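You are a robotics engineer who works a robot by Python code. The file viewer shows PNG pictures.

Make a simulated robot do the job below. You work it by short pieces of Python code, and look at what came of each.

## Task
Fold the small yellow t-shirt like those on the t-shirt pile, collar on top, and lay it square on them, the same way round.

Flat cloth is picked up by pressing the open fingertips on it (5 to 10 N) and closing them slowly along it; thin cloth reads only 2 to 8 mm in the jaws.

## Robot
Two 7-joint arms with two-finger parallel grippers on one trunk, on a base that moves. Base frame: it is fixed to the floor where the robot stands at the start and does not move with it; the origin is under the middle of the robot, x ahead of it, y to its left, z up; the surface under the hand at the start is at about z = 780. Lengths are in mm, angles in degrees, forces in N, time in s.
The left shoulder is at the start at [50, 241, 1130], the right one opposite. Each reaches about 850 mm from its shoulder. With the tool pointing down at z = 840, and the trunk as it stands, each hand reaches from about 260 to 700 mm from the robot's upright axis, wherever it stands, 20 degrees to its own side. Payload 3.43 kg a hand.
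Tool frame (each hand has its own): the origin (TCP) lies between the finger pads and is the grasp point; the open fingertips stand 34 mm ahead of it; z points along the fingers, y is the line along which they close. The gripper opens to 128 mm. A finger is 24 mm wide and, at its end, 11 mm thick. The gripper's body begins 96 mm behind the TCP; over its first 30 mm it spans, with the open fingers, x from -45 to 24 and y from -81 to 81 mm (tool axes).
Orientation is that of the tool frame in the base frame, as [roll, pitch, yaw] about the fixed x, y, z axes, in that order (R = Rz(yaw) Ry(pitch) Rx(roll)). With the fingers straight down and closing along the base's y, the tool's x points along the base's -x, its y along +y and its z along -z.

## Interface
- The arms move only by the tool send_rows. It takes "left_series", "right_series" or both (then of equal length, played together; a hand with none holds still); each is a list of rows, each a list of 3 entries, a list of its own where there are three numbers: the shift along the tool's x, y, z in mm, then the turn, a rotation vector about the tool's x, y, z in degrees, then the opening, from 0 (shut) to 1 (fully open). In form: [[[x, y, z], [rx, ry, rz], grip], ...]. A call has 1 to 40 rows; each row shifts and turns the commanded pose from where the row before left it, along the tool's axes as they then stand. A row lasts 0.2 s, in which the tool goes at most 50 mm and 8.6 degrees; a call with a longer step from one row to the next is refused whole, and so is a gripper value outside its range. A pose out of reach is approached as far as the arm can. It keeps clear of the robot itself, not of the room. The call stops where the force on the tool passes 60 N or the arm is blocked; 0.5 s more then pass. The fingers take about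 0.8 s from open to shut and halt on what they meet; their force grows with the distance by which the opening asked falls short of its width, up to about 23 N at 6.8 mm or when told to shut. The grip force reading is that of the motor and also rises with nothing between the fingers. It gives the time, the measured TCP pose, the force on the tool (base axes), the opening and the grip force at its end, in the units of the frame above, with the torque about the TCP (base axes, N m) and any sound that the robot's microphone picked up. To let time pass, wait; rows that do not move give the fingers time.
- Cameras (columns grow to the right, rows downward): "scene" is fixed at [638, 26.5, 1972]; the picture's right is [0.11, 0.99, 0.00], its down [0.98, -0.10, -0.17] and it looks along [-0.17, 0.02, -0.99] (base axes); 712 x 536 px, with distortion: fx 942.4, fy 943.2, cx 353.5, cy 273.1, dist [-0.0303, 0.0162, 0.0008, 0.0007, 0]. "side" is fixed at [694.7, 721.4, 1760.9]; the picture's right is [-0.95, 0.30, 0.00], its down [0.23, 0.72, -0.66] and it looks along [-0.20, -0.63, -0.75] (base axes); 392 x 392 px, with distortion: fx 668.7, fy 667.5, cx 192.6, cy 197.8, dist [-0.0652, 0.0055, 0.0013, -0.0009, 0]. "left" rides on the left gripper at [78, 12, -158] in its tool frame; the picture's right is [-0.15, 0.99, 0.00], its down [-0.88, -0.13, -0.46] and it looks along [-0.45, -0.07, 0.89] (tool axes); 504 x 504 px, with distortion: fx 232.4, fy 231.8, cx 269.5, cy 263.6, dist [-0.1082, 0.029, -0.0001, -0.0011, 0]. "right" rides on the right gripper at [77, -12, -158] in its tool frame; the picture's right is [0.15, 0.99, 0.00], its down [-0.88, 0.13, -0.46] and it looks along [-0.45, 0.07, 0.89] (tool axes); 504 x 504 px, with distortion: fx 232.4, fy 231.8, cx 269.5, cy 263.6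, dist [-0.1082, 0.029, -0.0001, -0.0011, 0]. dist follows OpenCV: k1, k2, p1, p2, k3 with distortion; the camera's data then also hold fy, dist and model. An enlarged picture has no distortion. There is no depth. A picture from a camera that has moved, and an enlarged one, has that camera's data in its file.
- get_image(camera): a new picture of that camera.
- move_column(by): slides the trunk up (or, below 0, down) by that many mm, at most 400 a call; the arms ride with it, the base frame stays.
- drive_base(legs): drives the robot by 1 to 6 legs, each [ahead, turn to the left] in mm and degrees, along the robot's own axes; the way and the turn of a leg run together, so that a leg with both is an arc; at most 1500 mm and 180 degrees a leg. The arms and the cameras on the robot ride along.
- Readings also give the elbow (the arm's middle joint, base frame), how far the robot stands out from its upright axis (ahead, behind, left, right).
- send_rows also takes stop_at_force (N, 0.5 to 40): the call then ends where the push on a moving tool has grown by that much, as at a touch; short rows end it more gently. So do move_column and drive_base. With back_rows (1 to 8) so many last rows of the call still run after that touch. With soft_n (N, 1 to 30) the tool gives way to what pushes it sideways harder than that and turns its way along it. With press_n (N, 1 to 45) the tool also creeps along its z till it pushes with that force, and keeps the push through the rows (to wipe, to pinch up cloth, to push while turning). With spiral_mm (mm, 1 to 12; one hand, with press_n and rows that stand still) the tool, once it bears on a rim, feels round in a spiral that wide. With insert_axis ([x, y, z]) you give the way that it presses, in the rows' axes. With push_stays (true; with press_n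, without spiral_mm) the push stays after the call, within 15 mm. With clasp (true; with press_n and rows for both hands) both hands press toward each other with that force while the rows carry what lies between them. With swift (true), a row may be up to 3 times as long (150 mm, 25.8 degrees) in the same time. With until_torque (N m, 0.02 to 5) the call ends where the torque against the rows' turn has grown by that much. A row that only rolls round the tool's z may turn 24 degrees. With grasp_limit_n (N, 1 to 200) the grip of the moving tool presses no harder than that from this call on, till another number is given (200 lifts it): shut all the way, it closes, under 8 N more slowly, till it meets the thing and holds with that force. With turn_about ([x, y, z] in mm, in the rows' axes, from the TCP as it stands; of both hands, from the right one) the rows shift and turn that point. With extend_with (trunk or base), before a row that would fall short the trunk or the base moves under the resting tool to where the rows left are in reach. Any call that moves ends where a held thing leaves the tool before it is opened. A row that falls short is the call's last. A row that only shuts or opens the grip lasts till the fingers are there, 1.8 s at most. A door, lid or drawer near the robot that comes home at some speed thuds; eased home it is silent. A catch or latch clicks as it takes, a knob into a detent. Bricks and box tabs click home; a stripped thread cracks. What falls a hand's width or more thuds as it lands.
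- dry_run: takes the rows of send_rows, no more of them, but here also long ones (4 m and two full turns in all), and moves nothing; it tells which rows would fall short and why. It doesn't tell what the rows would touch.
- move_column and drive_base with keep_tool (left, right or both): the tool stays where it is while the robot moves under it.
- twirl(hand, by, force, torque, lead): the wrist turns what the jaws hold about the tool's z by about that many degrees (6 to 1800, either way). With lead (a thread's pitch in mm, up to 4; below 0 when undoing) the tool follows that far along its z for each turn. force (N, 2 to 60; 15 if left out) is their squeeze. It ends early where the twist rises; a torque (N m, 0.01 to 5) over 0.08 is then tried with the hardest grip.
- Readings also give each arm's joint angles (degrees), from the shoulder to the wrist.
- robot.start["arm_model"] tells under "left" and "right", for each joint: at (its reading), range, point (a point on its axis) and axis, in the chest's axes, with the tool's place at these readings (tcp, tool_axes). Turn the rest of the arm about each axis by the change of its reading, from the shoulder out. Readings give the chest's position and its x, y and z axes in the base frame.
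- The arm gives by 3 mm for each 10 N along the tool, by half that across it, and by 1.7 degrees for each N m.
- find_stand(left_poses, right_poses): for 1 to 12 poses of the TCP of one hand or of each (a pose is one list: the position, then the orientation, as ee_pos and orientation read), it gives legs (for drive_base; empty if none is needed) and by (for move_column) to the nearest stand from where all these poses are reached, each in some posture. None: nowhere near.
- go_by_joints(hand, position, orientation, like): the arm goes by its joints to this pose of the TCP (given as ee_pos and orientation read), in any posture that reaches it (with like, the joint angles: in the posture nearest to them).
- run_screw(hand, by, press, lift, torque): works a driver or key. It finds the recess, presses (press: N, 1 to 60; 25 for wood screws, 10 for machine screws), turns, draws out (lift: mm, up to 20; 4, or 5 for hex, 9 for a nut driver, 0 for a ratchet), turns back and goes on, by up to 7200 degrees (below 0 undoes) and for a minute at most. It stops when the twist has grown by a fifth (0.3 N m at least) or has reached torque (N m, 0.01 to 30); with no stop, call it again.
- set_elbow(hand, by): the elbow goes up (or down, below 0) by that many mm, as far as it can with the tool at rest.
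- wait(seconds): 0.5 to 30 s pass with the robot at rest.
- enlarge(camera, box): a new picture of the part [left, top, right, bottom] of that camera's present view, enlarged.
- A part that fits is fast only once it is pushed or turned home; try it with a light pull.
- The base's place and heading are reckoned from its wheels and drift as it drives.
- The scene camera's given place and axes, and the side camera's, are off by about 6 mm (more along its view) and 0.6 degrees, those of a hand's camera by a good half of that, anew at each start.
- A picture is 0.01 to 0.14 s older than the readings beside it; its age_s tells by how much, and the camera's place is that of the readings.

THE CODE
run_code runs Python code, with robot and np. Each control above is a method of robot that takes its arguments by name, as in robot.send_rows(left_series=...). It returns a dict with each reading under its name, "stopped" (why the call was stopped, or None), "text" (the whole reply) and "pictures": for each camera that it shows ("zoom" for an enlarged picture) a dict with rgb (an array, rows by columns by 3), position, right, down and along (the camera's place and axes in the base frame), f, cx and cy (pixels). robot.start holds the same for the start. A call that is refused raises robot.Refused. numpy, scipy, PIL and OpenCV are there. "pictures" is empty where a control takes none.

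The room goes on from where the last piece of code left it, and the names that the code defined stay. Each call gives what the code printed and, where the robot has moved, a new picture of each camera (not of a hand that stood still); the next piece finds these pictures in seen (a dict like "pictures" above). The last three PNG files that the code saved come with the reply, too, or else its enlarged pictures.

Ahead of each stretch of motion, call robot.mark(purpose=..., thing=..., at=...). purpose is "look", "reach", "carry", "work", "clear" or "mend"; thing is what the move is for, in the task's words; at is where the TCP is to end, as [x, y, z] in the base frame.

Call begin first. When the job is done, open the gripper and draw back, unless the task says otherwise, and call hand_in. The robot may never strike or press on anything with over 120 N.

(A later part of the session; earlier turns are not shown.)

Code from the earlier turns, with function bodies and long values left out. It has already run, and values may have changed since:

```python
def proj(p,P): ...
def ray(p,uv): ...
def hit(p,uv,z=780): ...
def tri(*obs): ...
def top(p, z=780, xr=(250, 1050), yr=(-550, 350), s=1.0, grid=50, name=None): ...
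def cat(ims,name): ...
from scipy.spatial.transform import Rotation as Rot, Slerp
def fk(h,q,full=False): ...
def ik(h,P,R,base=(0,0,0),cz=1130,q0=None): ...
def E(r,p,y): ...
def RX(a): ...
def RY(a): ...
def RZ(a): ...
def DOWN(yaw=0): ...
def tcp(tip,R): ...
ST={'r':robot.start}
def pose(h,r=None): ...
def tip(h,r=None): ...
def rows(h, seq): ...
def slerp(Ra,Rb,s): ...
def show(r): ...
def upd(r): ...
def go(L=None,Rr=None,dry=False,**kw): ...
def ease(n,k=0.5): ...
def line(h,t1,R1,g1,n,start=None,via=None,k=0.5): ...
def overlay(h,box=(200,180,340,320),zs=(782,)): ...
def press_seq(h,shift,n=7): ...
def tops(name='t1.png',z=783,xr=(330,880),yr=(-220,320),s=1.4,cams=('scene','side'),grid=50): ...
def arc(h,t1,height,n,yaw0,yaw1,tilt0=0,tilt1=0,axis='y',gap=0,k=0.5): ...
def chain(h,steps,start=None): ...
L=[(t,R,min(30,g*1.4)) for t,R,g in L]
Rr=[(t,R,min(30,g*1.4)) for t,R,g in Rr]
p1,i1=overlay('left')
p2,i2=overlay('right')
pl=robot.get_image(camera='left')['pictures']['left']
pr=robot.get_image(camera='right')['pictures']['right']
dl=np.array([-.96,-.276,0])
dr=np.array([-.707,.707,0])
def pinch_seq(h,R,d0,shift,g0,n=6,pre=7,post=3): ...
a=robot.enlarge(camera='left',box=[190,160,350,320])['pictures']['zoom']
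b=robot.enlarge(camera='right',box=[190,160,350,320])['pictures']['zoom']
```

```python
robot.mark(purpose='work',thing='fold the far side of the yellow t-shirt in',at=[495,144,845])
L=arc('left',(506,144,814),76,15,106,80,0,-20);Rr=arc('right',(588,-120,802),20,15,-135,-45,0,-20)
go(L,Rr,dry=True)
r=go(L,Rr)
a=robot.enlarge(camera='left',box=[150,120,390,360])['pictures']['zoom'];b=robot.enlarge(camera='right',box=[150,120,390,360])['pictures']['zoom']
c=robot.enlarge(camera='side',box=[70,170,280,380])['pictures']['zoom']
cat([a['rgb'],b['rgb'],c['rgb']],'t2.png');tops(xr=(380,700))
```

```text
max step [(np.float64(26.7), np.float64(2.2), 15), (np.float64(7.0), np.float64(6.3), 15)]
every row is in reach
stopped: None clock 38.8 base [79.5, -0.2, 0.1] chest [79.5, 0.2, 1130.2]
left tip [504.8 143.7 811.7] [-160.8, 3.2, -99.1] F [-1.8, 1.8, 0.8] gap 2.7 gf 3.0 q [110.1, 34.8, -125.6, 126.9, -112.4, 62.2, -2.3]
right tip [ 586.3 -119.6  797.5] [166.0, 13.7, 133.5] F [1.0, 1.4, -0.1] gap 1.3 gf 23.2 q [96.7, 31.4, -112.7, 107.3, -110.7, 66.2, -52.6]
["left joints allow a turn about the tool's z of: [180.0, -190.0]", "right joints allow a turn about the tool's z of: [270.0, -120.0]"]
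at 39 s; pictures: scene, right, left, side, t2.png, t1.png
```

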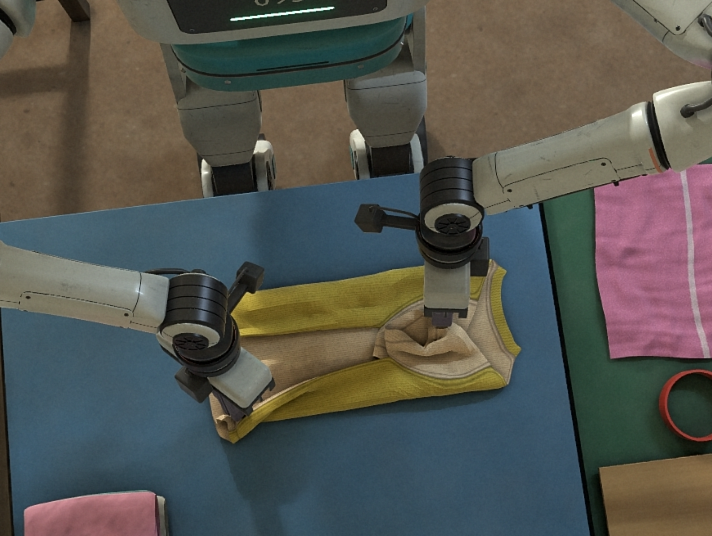

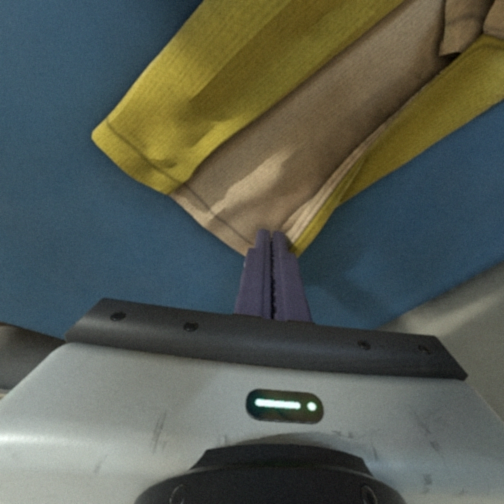

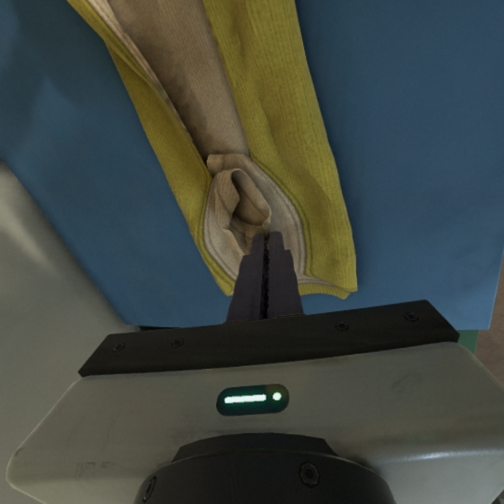

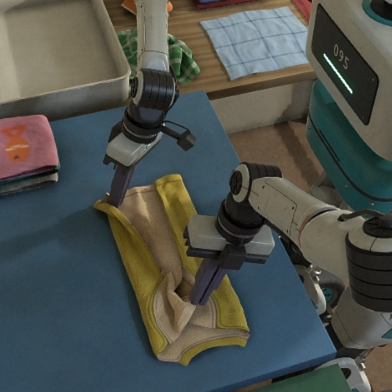

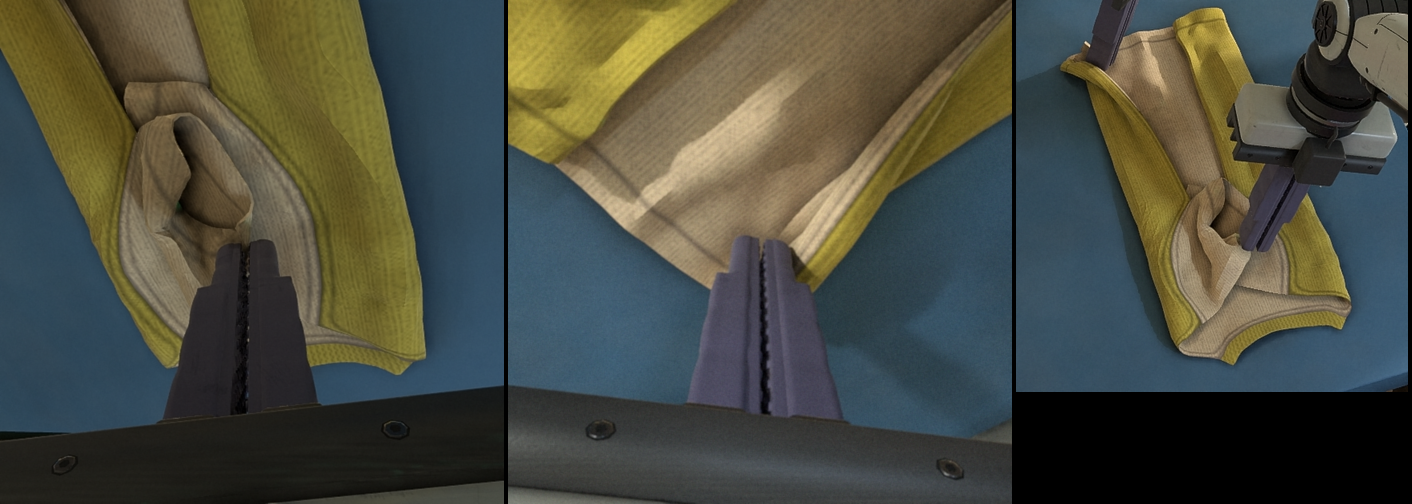

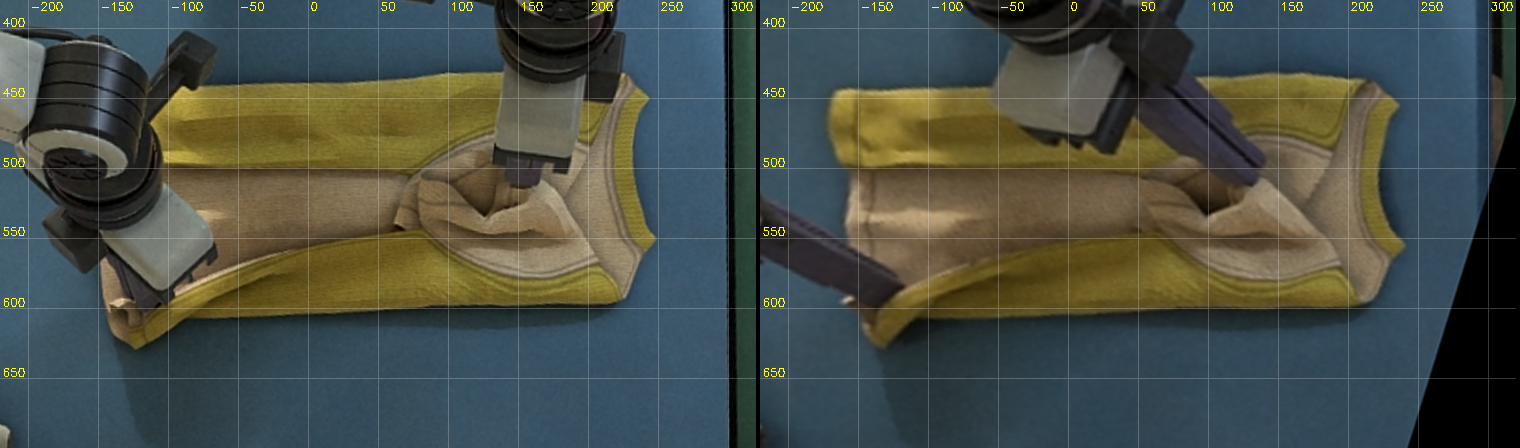

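```python
a=robot.enlarge(camera='side',box=[85,175,150,240])['pictures']['zoom'];b=robot.enlarge(camera='scene',box=[200,375,290,455])['pictures']['zoom'];c=robot.enlarge(camera='right',box=[225,170,345,290])['pictures']['zoom']
d=robot.enlarge(camera='side',box=[150,265,225,340])['pictures']['zoom'];e=robot.enlarge(camera='scene',box=[370,300,500,400])['pictures']['zoom'];f=robot.enlarge(camera='left',box=[190,145,310,265])['pictures']['zoom']
cat([a['rgb'],b['rgb'],c['rgb']],'t1.png');cat([d['rgb'],e['rgb'],f['rgb']],'t2.png')
```

```text
at 39 s; pictures: t1.png, t2.png
```

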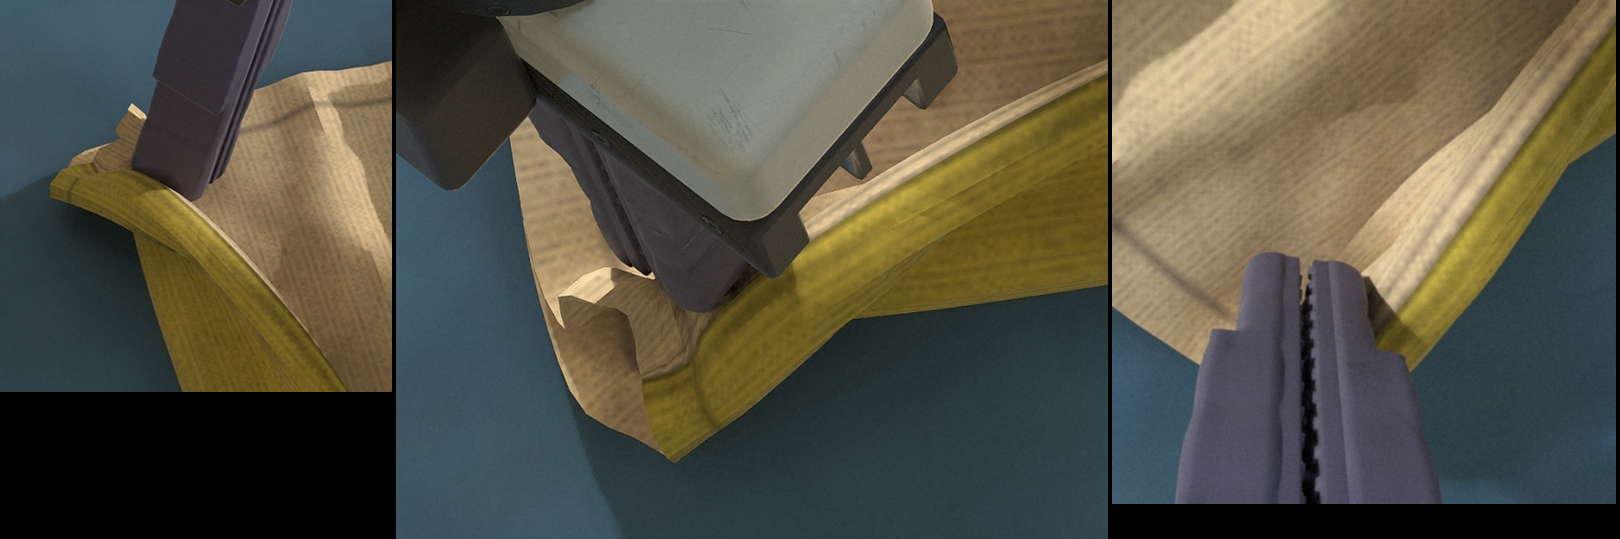

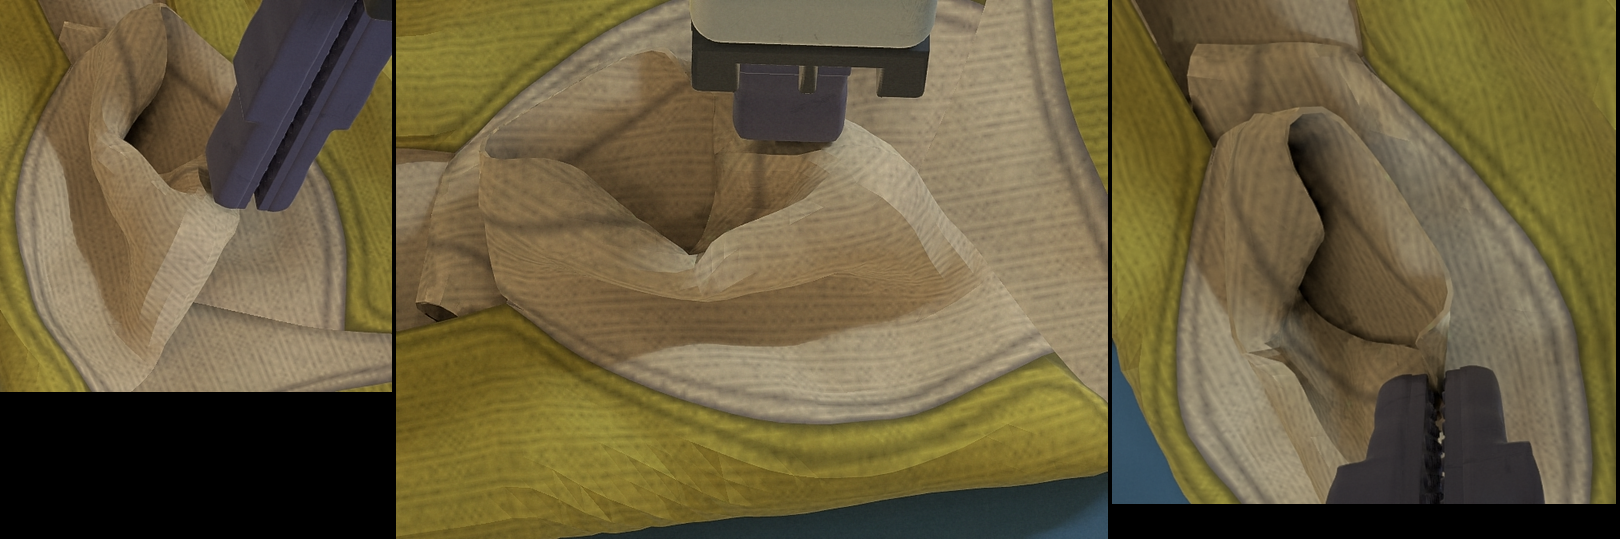

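```python
robot.mark(purpose='work',thing='smooth the far sleeve and hem corner of the yellow t-shirt flat',at=[480,117,828])
RL=pose('left')[1];RR=pose('right')[1];tl=tip('left');tr=tip('right')
L=chain('left',[(tl+[-2,0,2],RL,16,3),((584,143,808),DOWN(25),30,9,{'via':[(485,144,880),(590,146,900)],'k':0.4}),((512,124,805),DOWN(25),30,6),((482,117,799),DOWN(25),30,3),((481,117,792),DOWN(25),30,2),((481,117,850),DOWN(25),30,3)])
Rr=chain('right',[(tr+[-2,-2,2],RR,16,3),((650,-121,799),DOWN(0),24,9,{'via':[(570,-122,870),(660,-121,885)],'k':0.4}),((592,-121,797),DOWN(0),24,6),((569,-121,792),DOWN(0),24,3),((568,-121,785),DOWN(0),24,2),((568,-121,850),DOWN(0),24,3)])
go(L,Rr,dry=True)
r=go(L,Rr)
a=robot.enlarge(camera='side',box=[80,160,270,380])['pictures']['zoom'];b=robot.enlarge(camera='left',box=[130,110,410,330])['pictures']['zoom'];c=robot.enlarge(camera='right',box=[160,100,440,330])['pictures']['zoom']
cat([a['rgb'],b['rgb'],c['rgb']],'t2.png');tops(xr=(380,700))
```

```text
max step [(np.float64(20.7), np.float64(6.5), 26), (np.float64(21.7), np.float64(5.4), 26)]
every row is in reach
stopped: None clock 44.5 base [79.5, -0.2, 0.1] chest [79.7, 0.2, 1129.8]
left tip [480.9 117.1 849.7] [179.8, 0.1, -155.2] F [-0.2, 1.2, 1.9] gap 28.7 gf 0.0 q [112.1, 30.2, -117.6, 112.3, -77.6, 68.8, -80.2]
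right tip [ 568.1 -121.2  850.4] [-179.8, -0.1, 179.9] F [0.0, 1.2, 0.1] gap 23.4 gf 0.0 q [100.1, 28.1, -105.6, 91.3, -81.2, 79.4, -118.6]
["left joints allow a turn about the tool's z of: [90.0, -270.0]", "right joints allow a turn about the tool's z of: [300.0, -50.0]"]
at 44 s; pictures: scene, right, left, side, t2.png, t1.png
```

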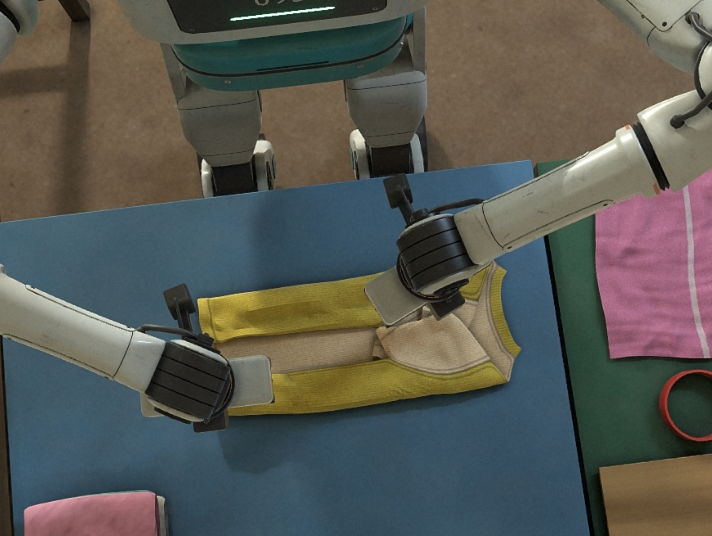

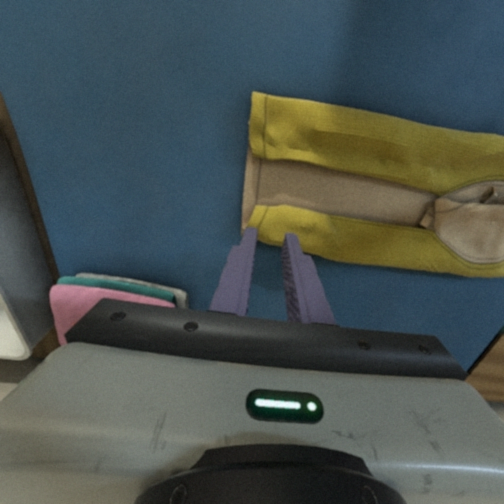

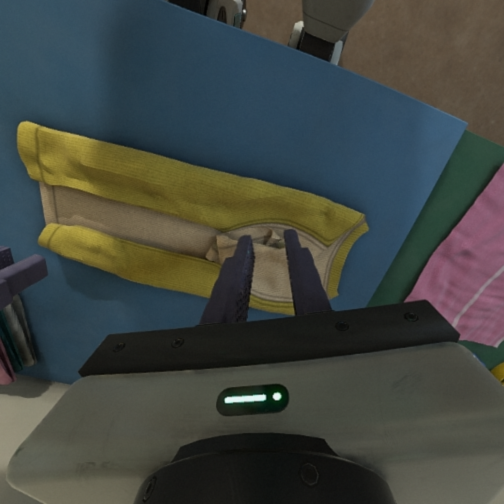

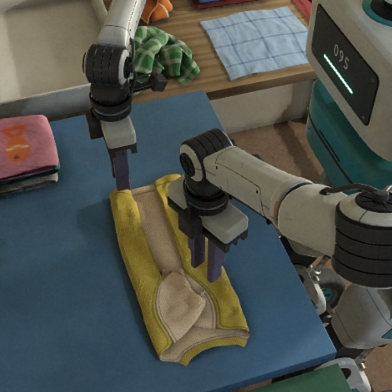

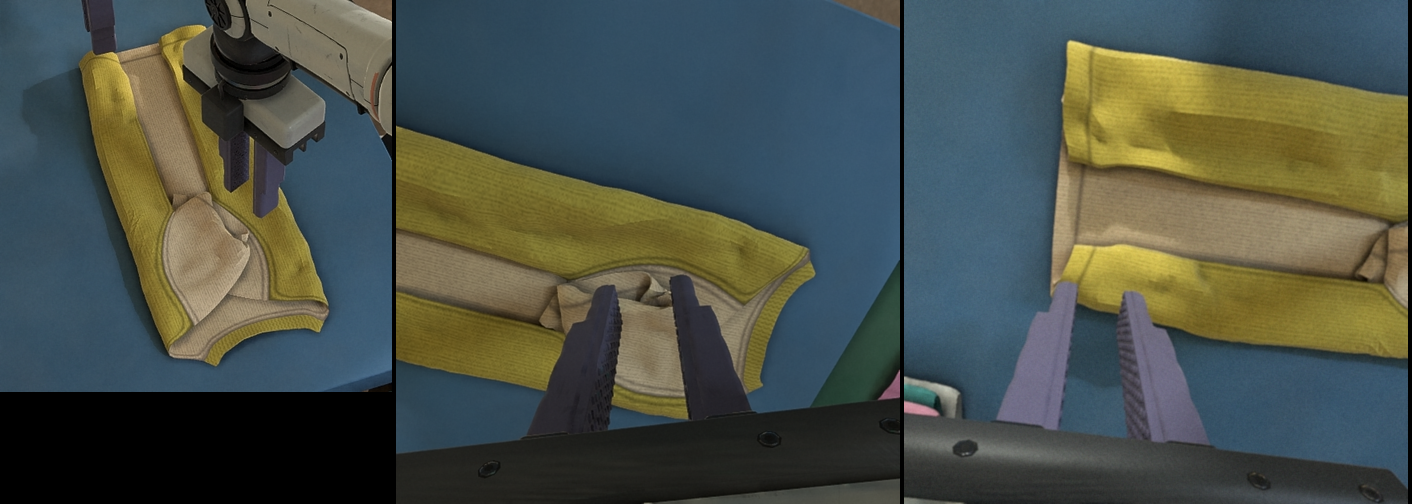

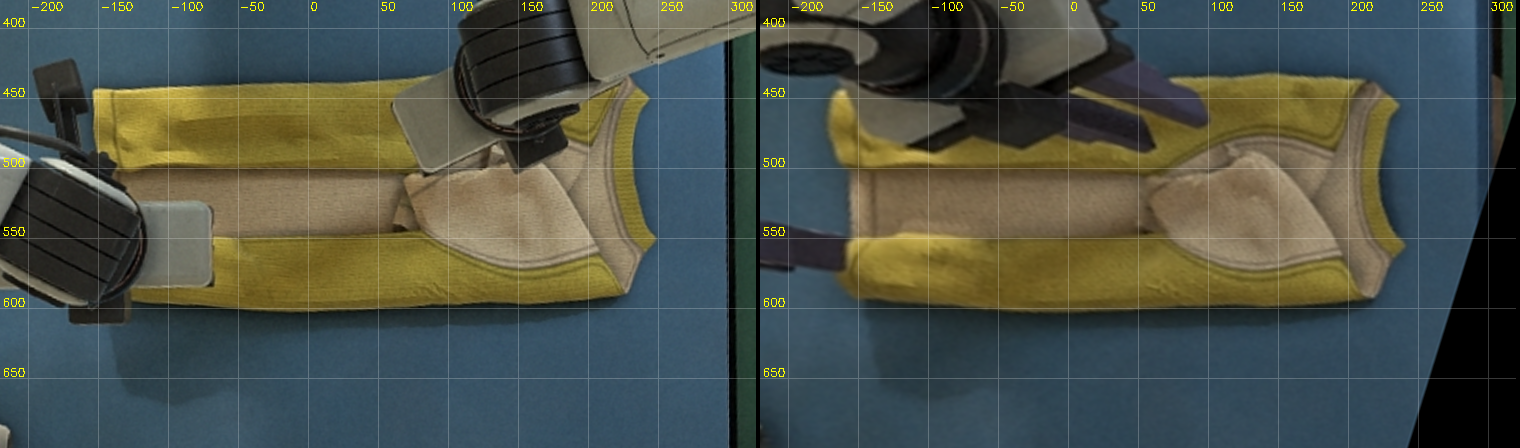

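```python
a=robot.enlarge(camera='left',box=[0,105,160,265])['pictures']['zoom'];b=robot.enlarge(camera='right',box=[200,80,370,270])['pictures']['zoom']
c=robot.enlarge(camera='side',box=[140,260,260,380])['pictures']['zoom'];d=robot.enlarge(camera='left',box=[260,180,400,320])['pictures']['zoom'];e=robot.enlarge(camera='scene',box=[400,250,540,410])['pictures']['zoom']
f=robot.enlarge(camera='side',box=[95,165,195,265])['pictures']['zoom']
cat([a['rgb'],b['rgb'],f['rgb']],'t1.png');cat([c['rgb'],d['rgb'],e['rgb']],'t2.png')
```

```text
at 44 s; pictures: t1.png, t2.png
```

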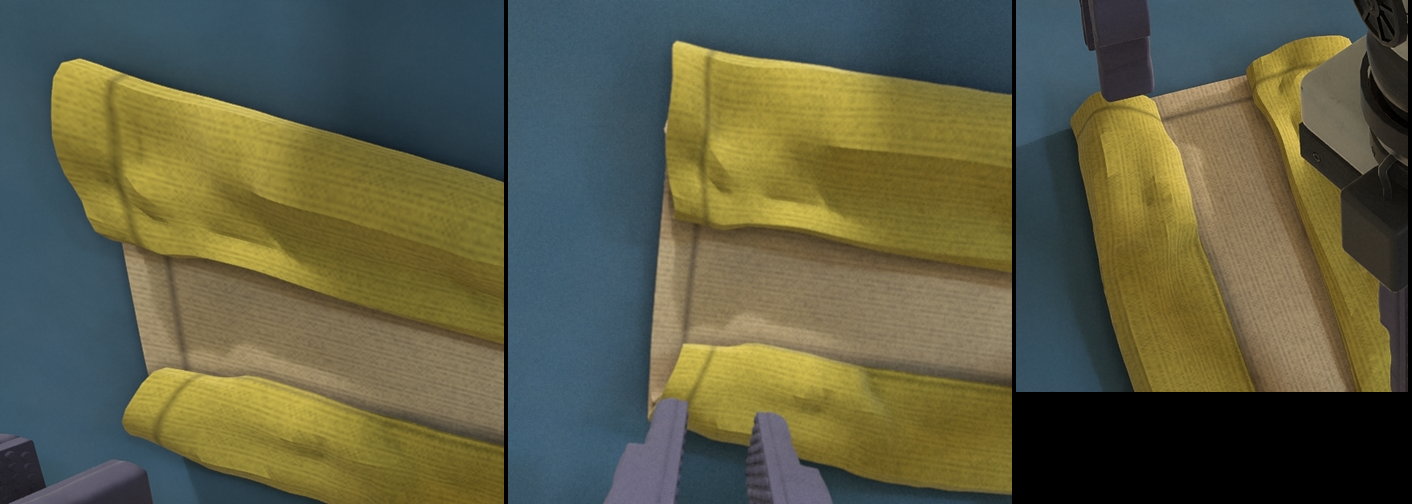

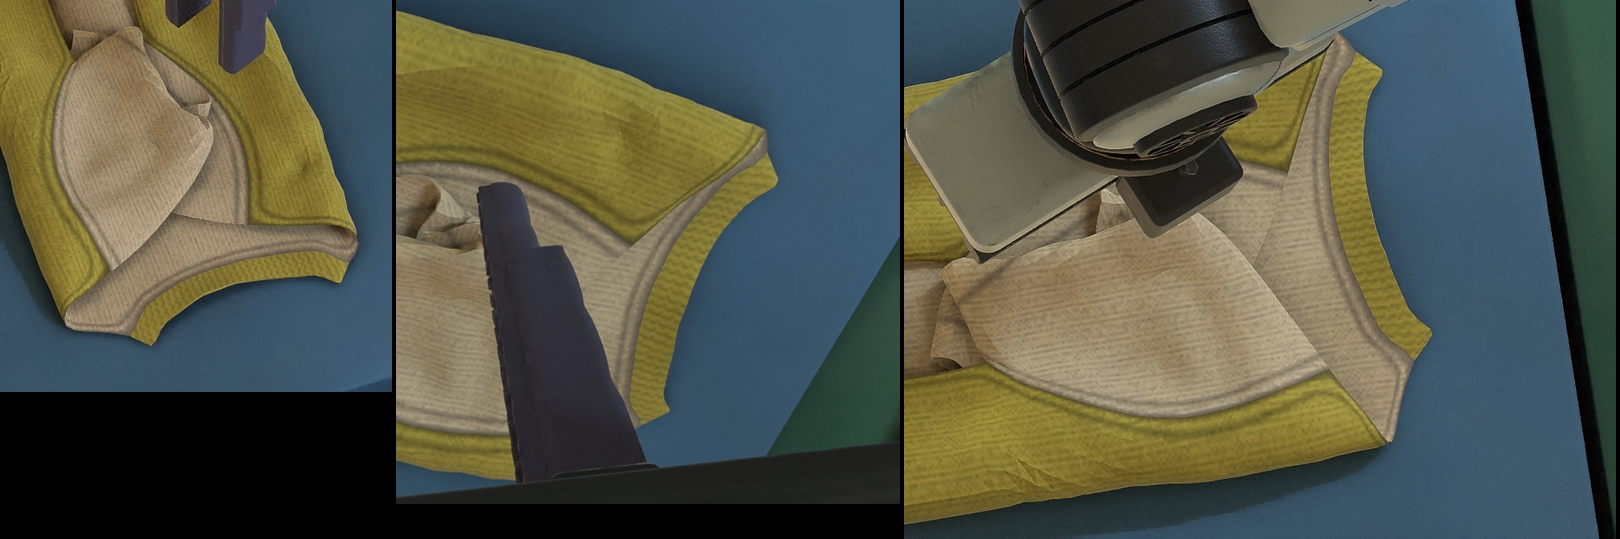

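```python
print('near flap hem crest',tri((a,(124,75)),(b,(203,50))))
print('near flap hem line mid',tri((a,(120,170)),(b,(197,150))))
print('near flap hem line edge',tri((a,(140,250)),(b,(196,225)),(f,(238,88))))
print('far flap hem line edge',tri((a,(194,370)),(b,(207,346)),(f,(143,119))))
print('body hem line',tri((a,(186,368)),(b,(178,343))))
print('collar tip near',tri((c,(340,283)),(d,(382,180)),(e,(479,73))))
print('collar tip far',tri((c,(152,345)),(d,(274,411)),(e,(528,334))))
print('near shoulder seam',tri((c,(248,224)),(d,(236,246)),(e,(384,170))))
print('far shoulder seam',tri((c,(110,271)),(e,(423,367))))
print('far cuff corner',tri((c,(138,28)),(e,(40,266))))
cat([top(d,783,(420,610),(130,270),4,25),top(e,783,(420,610),(130,270),4,25),top(c,783,(420,610),(130,270),4,25)],'t1.png')
q0=ST['r']['right_joint angles']
for t,tl in (((503,212,782),0),((503,190,900),-10),((503,40,950),10),((503,-125,815),45),((503,-125,815),60)):
    R=RX(tl)@DOWN(0);print(t,tl,R[:,2].round(2),ik('right',tcp(t,R),R,(80,0,0),q0=q0),ik('right',tcp(t,R),R@Rot.from_euler('z',180,degrees=True).as_matrix(),(80,0,0),q0=q0[:6]+[60]))
```

```text
near flap hem crest (array([ 444.12871622, -141.22299155,  781.40364982]), [2.7, 2.7])
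near flap hem line mid (array([ 475.47544335, -139.33468101,  790.20077796]), [1.4, 1.4])
near flap hem line edge (array([ 501.53141535, -135.92039542,  792.30741074]), [2.0, 1.7, 0.4])
far flap hem line edge (array([ 549.37209984, -126.5311287 ,  791.22082212]), [2.5, 2.1, 4.2])
body hem line (array([ 552.99047854, -137.87020435,  778.4450111 ]), [2.1, 2.1])
collar tip near (array([454.03196287, 238.26179149, 782.31464865]), [1.1, 5.3, 6.2])
collar tip far (array([553.5487721 , 242.70993677, 782.01776902]), [1.6, 5.1, 6.4])
near shoulder seam (array([488.27239361, 196.61593666, 790.96082591]), [1.1, 5.0, 5.9])
far shoulder seam (array([562.75046393, 205.22451387, 799.18274485]), [2.0, 2.0])
far cuff corner (array([508.78184144,  68.95089243, 799.00186916]), [0.3, 0.3])
(503, 212, 782) 0 [ 0.  0. -1.] (array([  78.,  -21.,  -90.,   56., -102.,   84., -103.]), 29.5) (array([  78.,  -21.,  -90.,   56., -102.,   84.,   77.]), 29.5)
(503, 190, 900) -10 [ 0.   -0.17 -0.98] (array([  96.,  -21.,  -90.,   58.,  -86.,   95., -101.]), 47.1) (array([ 96., -21., -90.,  58., -86.,  95.,  79.]), 47.1)
(503, 40, 950) 10 [ 0.    0.17 -0.98] (array([ 107.,   14.,  -95.,   93.,  -71.,   79., -102.]), 0.0) (array([107.,  14., -95.,  93., -71.,  79.,  78.]), 0.0)
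(503, -125, 815) 45 [ 0.    0.71 -0.71] (array([  76.,   62.,  -96.,  106.,  -59.,   48., -156.]), 0.0) (array([ 76.,  62., -96., 106., -59.,  48.,  24.]), 0.0)
(503, -125, 815) 60 [ 0.    0.87 -0.5 ] (array([  36.,   59.,  -52.,   98.,  -57.,   59., -170.]), 0.0) (array([ 60.,  64., -85.,  98., -40.,  49.,  -1.]), 0.0)
at 44 s; pictures: t1.png
```

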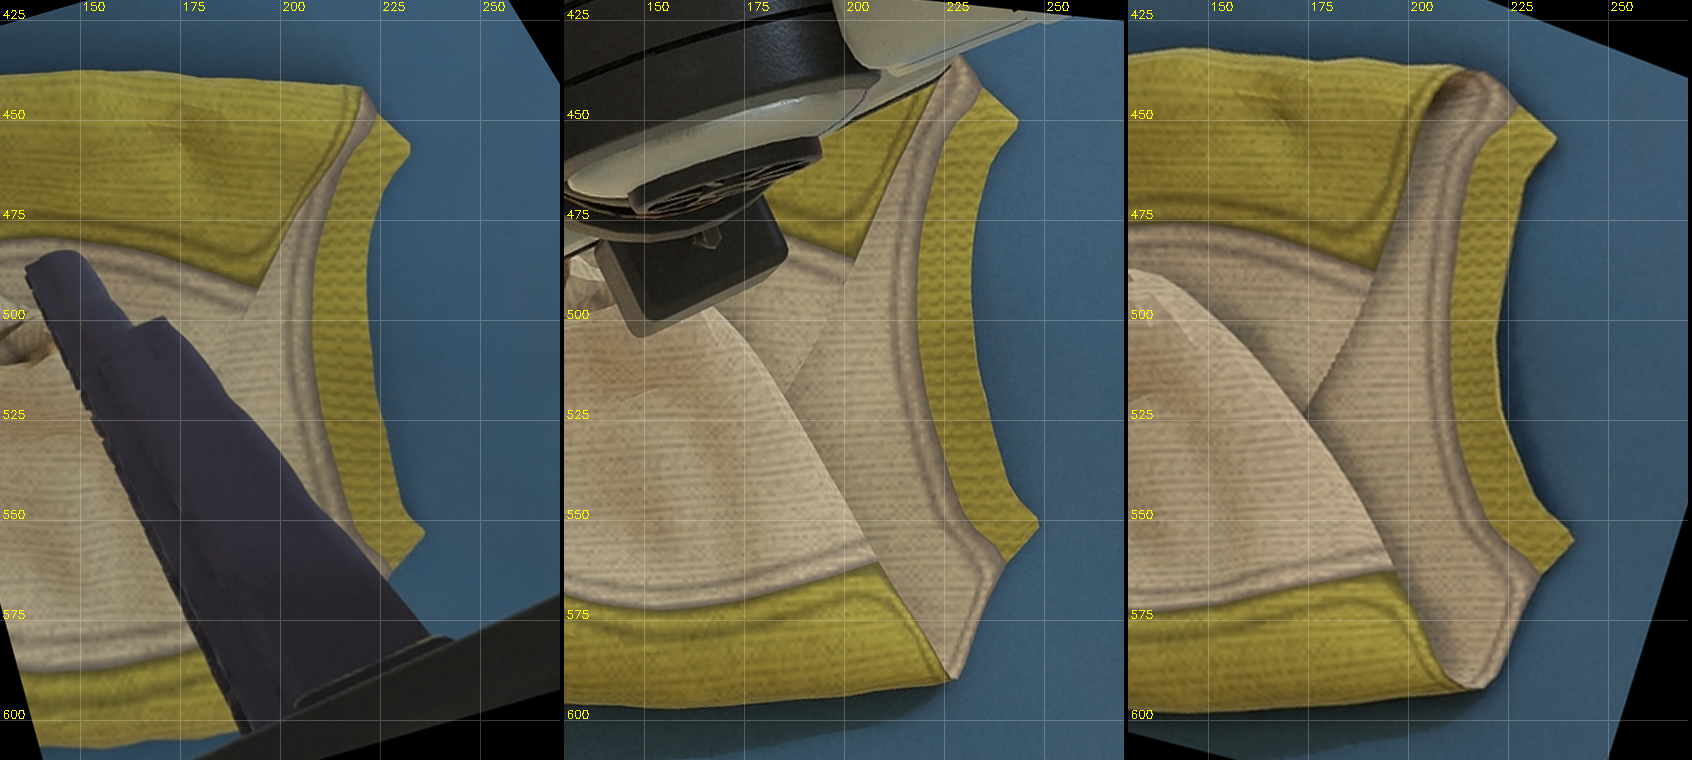

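```python
q0=ST['r']['left_joint angles']
for t,tl in (((510,208,782),0),((512,40,925),15),((514,-120,805),0),((514,-120,805),10),((514,-120,805),20)):
    R=RX(tl)@DOWN(0);print(t,tl,R[:,2].round(2),ik('left',tcp(t,R),R,(80,0,0),q0=q0))
q0=ST['r']['right_joint angles']
for yaw in (90,-90):
    R=RX(40)@DOWN(yaw);print(yaw,R[:,0].round(2),ik('right',tcp((525,-143,788),R),R,(80,0,0),q0=q0[:6]+[-118-yaw]))
for yaw in (0,180):
    R=DOWN(yaw);print('foldpinch',yaw,ik('right',tcp((515,15,785),R),R,(80,0,0),q0=q0[:6]+[-100+yaw]))
    for t,p in (((820,-302,1000),45),((700,-302,840),60)):
        R=RY(-p)@DOWN(yaw+90);print('  lay',R[:,2].round(2),R[:,0].round(2),ik('right',tcp(t,R),R,(80,0,0),q0=q0[:6]+[-190+yaw]))
```

```text
(510, 208, 782) 0 [ 0.  0. -1.] (array([ 106.,   42., -125.,  108.,  -86.,   63., -118.]), 0.0)
(512, 40, 925) 15 [ 0.    0.26 -0.97] (array([ 114.,    5., -109.,   87.,  -68.,   90., -105.]), 0.0)
(514, -120, 805) 0 [ 0.  0. -1.] (array([  97.,  -13., -111.,   67.,  -74.,   73., -104.]), 0.0)
(514, -120, 805) 10 [ 0.    0.17 -0.98] (array([  89.,  -21., -102.,   53.,  -87.,   90., -106.]), 0.0)
(514, -120, 805) 20 [ 0.    0.34 -0.94] (array([  80.,  -21.,  -90.,   54., -105.,  103., -105.]), 32.4)
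90 [-0.   -0.77 -0.64] (array([ 106.,   47., -145.,  118., -126.,    7., -170.]), 98.8)
-90 [-0.    0.77  0.64] (array([ 76.,  59., -96., 100., -63.,  50., -66.]), 0.0)
foldpinch 0 (array([  93.,    8., -107.,   87.,  -87.,   74., -101.]), 0.0)
  lay [ 0.71  0.   -0.71] [-0. -1. -0.] (array([ 124.,   35., -145.,   92., -136.,   31., -170.]), 81.7)
  lay [ 0.87  0.   -0.5 ] [-0. -1. -0.] (array([ 104.,   56., -131.,  111., -162.,   45., -170.]), 33.4)
foldpinch 180 (array([  93.,    8., -107.,   87.,  -87.,   74.,   79.]), 0.0)
  lay [ 0.71 -0.   -0.71] [0. 1. 0.] (array([ 107.,   43., -107.,   76., -104.,   51.,  -49.]), 0.0)
  lay [ 0.87 -0.   -0.5 ] [0. 1. 0.] (array([  13.,   39.,  -15.,  111., -162.,   56.,  -61.]), 12.5)
at 44 s; pictures: none, as the robot has not moved
```

```python
robot.mark(purpose='reach',thing='collar and hem of the yellow t-shirt',at=[519,206,816])
RLc=RX(-2.5)@DOWN(0);RRh=RX(50)@DOWN(-90)
L=line('left',(519,206,794),RLc,24,13,via=[(505,180,860),(519,208,850)]);Rr=line('right',(525,-130,801),RRh,0,13,via=[(540,-130,850)])
L=[(t,R,24) for t,R,g in L]
go(L,Rr,dry=True)
r=go(L,Rr)
p1,i1=overlay('left');p2,i2=overlay('right',zs=());c=robot.enlarge(camera='side',box=[150,280,260,390])['pictures']['zoom'];cat([i1,i2,c['rgb']],'t1.png')
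```

```text
max step [(np.float64(13.0), np.float64(1.9), 13), (np.float64(9.0), np.float64(7.7), 13)]
every row is in reach
stopped: None clock 47.6 base [79.5, -0.2, 0.1] chest [79.6, 0.2, 1129.9]
left tip [519.5 206.  793.5] [-177.5, 0.3, 180.0] F [0.0, 1.0, 3.6] gap 23.6 gf 0.1 q [105.1, 43.9, -121.9, 106.9, -84.1, 64.3, -121.5]
right tip [ 525.1 -129.6  801. ] [179.9, -50.2, 90.0] F [1.8, 0.9, 0.8] gap 0.0 gf 17.6 q [76.4, 59.8, -100.6, 96.7, -45.2, 46.6, -82.0]
["left joints allow a turn about the tool's z of: [50.0, -300.0]", "right joints allow a turn about the tool's z of: [280.0, -100.0]"]
at 48 s; pictures: scene, right, left, side, t1.png
```

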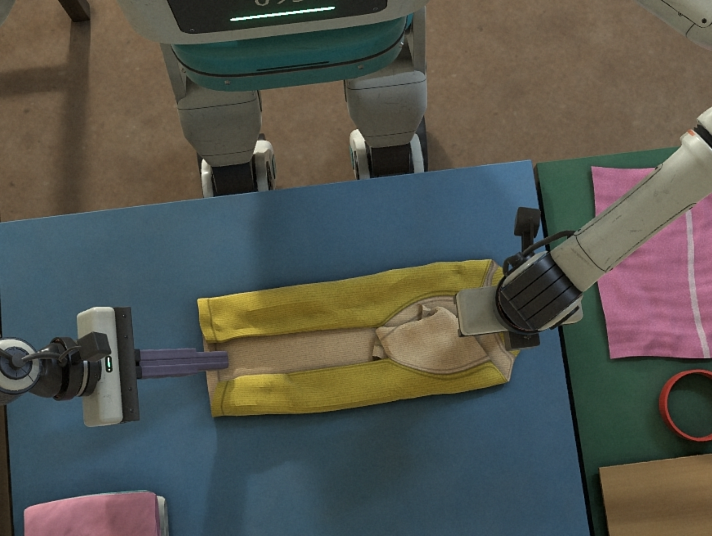

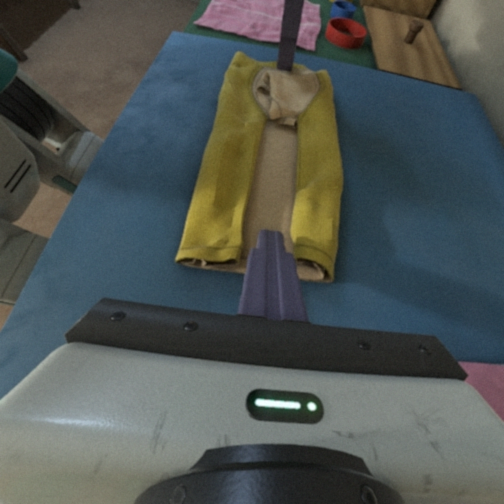

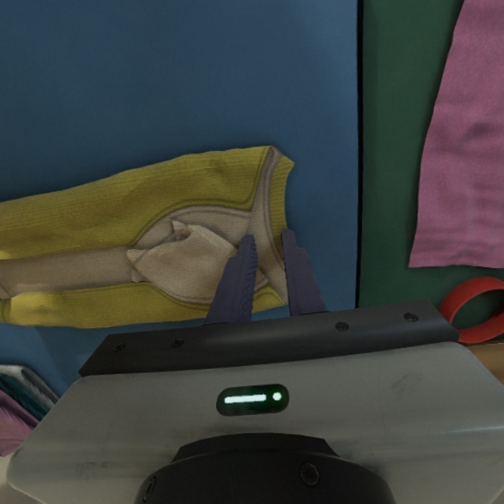

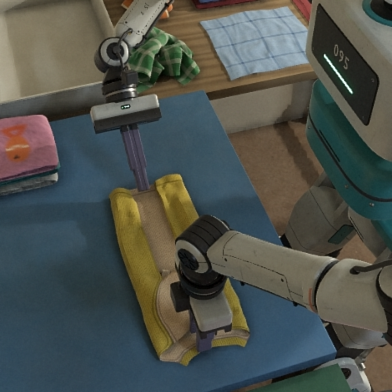

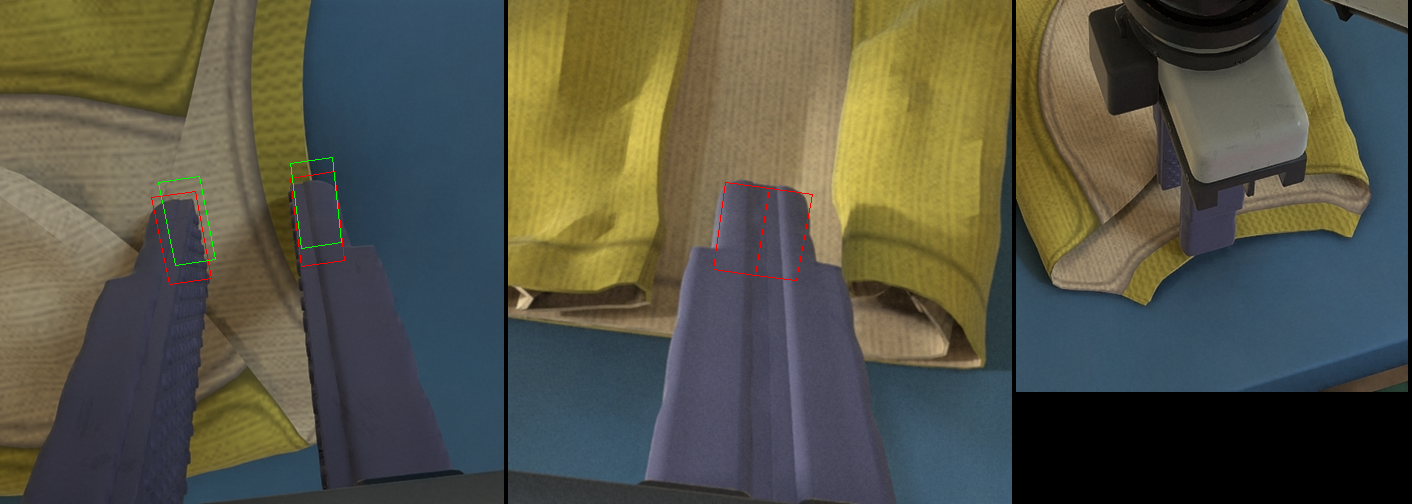

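```python
r=go(None,line('right',(525,-131,787),RRh,0,5,k=0),stop_at_force=5)
r=go(pinch_seq('left',RLc,[0,-1,-6],[0,-9,0],24,n=5,pre=7,post=3),None,press_n=8)
a=robot.enlarge(camera='left',box=[190,140,350,320])['pictures']['zoom'];b=robot.enlarge(camera='right',box=[220,20,350,140])['pictures']['zoom']
c=robot.enlarge(camera='side',box=[150,280,260,390])['pictures']['zoom'];cat([a['rgb'],b['rgb'],c['rgb']],'t2.png');tops(xr=(380,700))
```

```text
stopped: stopped in row 5 (right hand): the force on the tool changed by as much as was asked; the commanded pose now lies on the row's line, as far along as the tool got clock 49.4 base [79.5, -0.2, 0.1] chest [79.3, 0.2, 1129.9]
left tip [519.1 205.9 793.6] [-177.5, 0.2, -179.9] F [-0.7, 1.4, 3.6] gap 23.6 gf 0.1 q [105.0, 43.9, -121.9, 106.9, -84.1, 64.4, -121.4]
right tip [ 525.4 -130.7  791. ] [179.9, -50.2, 90.2] F [1.2, 0.3, 1.9] gap 0.0 gf 17.8 q [74.9, 59.2, -100.3, 95.4, -45.0, 46.4, -83.6]
["right joints allow a turn about the tool's z of: [280.0, -100.0]", "stopped in row 5 (right hand): the force on the tool changed by as much as was asked; the commanded pose now lies on the row's line, as far along as the tool got"]
stopped: None clock 52.6 base [79.5, -0.2, 0.1] chest [79.0, 0.2, 1130.0]
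left tip [520.  195.9 782.7] [-177.4, 0.2, -179.9] F [-1.0, 3.3, 7.9] gap 2.1 gf 5.5 q [103.2, 41.9, -121.7, 105.9, -85.0, 63.3, -120.1]
right tip [ 524.3 -130.6  790.9] [179.7, -50.3, 90.3] F [2.2, 0.1, 3.2] gap 0.0 gf 18.0 q [74.8, 59.4, -100.3, 95.6, -45.1, 46.2, -83.7]
["left joints allow a turn about the tool's z of: [50.0, -290.0]"]
at 53 s; pictures: scene, right, left, side, t2.png, t1.png
```

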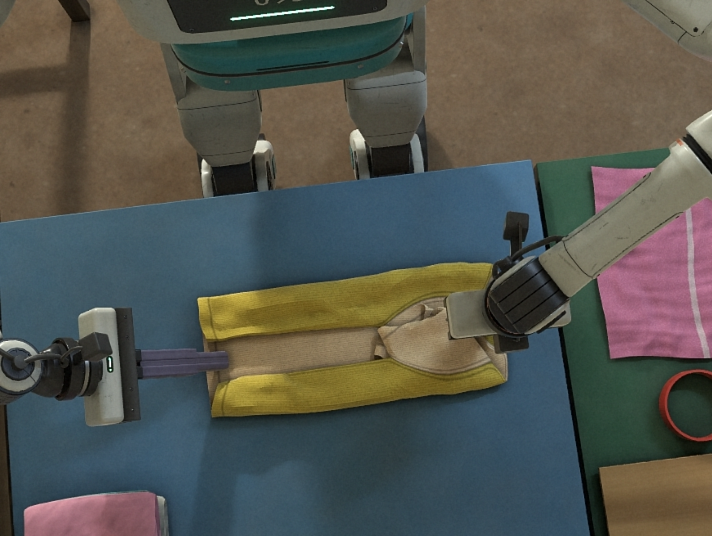

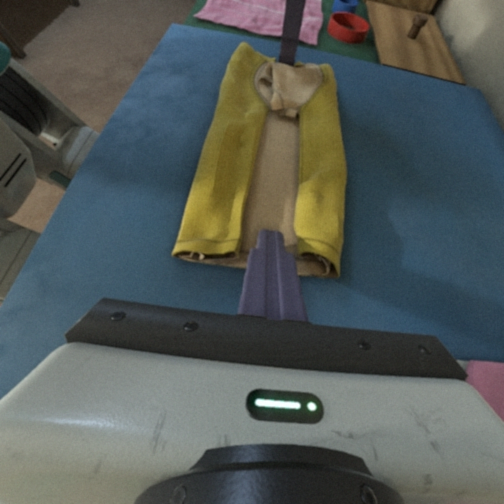

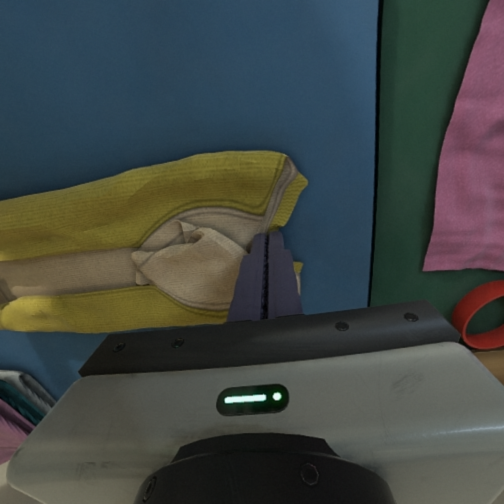

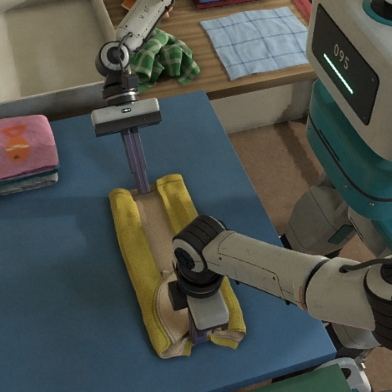

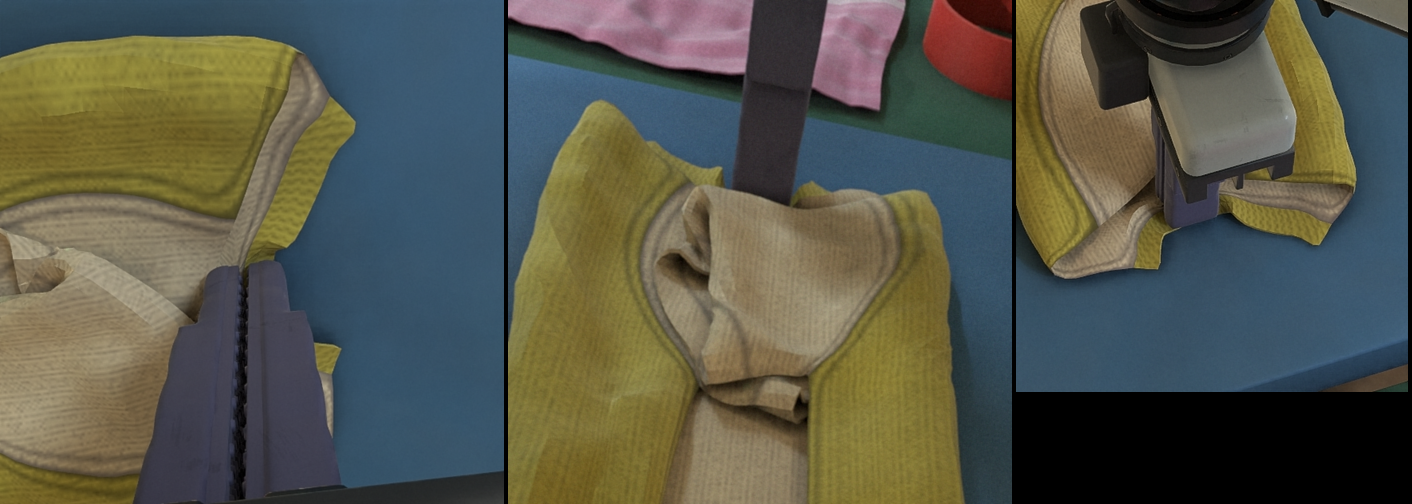

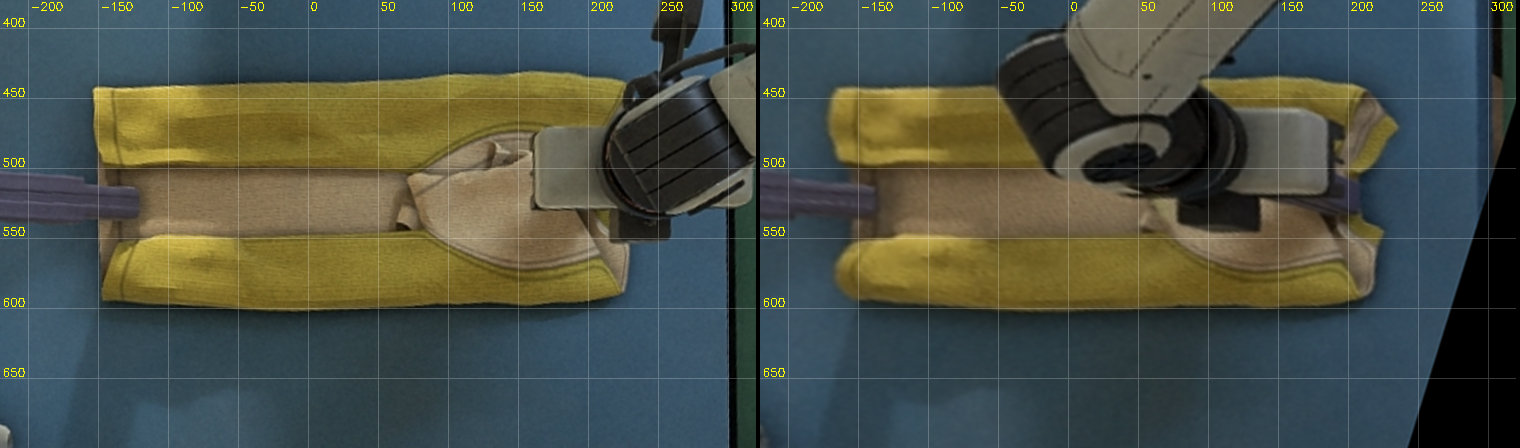

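```python
robot.mark(purpose='work',thing='fold the collar half of the yellow t-shirt over',at=[520,-120,842])
def halfarc(ph0,ph1,n,tl0,tl1,k=0.4):
    out=[]
    for s,u in zip(ease(n,k),ease(n,0)):
        ph=np.radians(ph0+(ph1-ph0)*s)
        out.append((np.array([520+2*ph/np.pi,39+157*np.cos(ph),785+138*np.sin(ph)+22*ph/np.pi]),RX(tl0+(tl1-tl0)*u)@DOWN(0),0))
    return out
L=halfarc(0,122,15,-2.5,5);Rr=[(tip('right')+[0,0,-1],pose('right')[1],0)]*15
go(L,Rr,dry=True)
r=go(L,Rr)
a=robot.enlarge(camera='side',box=[80,140,280,360])['pictures']['zoom'];b=robot.enlarge(camera='right',box=[130,0,410,290])['pictures']['zoom'];c=robot.enlarge(camera='left',box=[130,90,430,330])['pictures']['zoom']
cat([a['rgb'],b['rgb'],c['rgb']],'t2.png')
```

```text
max step [(np.float64(27.4), np.float64(0.6), 15), (np.float64(1.0), np.float64(0.0), 15)]
every row is in reach
stopped: None clock 56.1 base [79.5, -0.2, 0.1] chest [79.3, 0.4, 1130.1]
left tip [520.  -44.5 913.2] [174.9, -0.1, 179.9] F [0.1, 1.9, 1.2] gap 2.1 gf 5.4 q [110.9, -2.4, -107.2, 77.1, -66.4, 83.2, -106.3]
right tip [ 524.5 -130.3  790.8] [179.8, -50.3, 90.2] F [1.6, -0.5, 3.5] gap 0.0 gf 17.7 q [74.7, 59.3, -100.3, 95.6, -45.0, 46.2, -83.7]
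["left joints allow a turn about the tool's z of: [70.0, -180.0]", "right joints allow a turn about the tool's z of: [280.0, -100.0]"]
at 57 s; pictures: scene, left, side, t2.png
```

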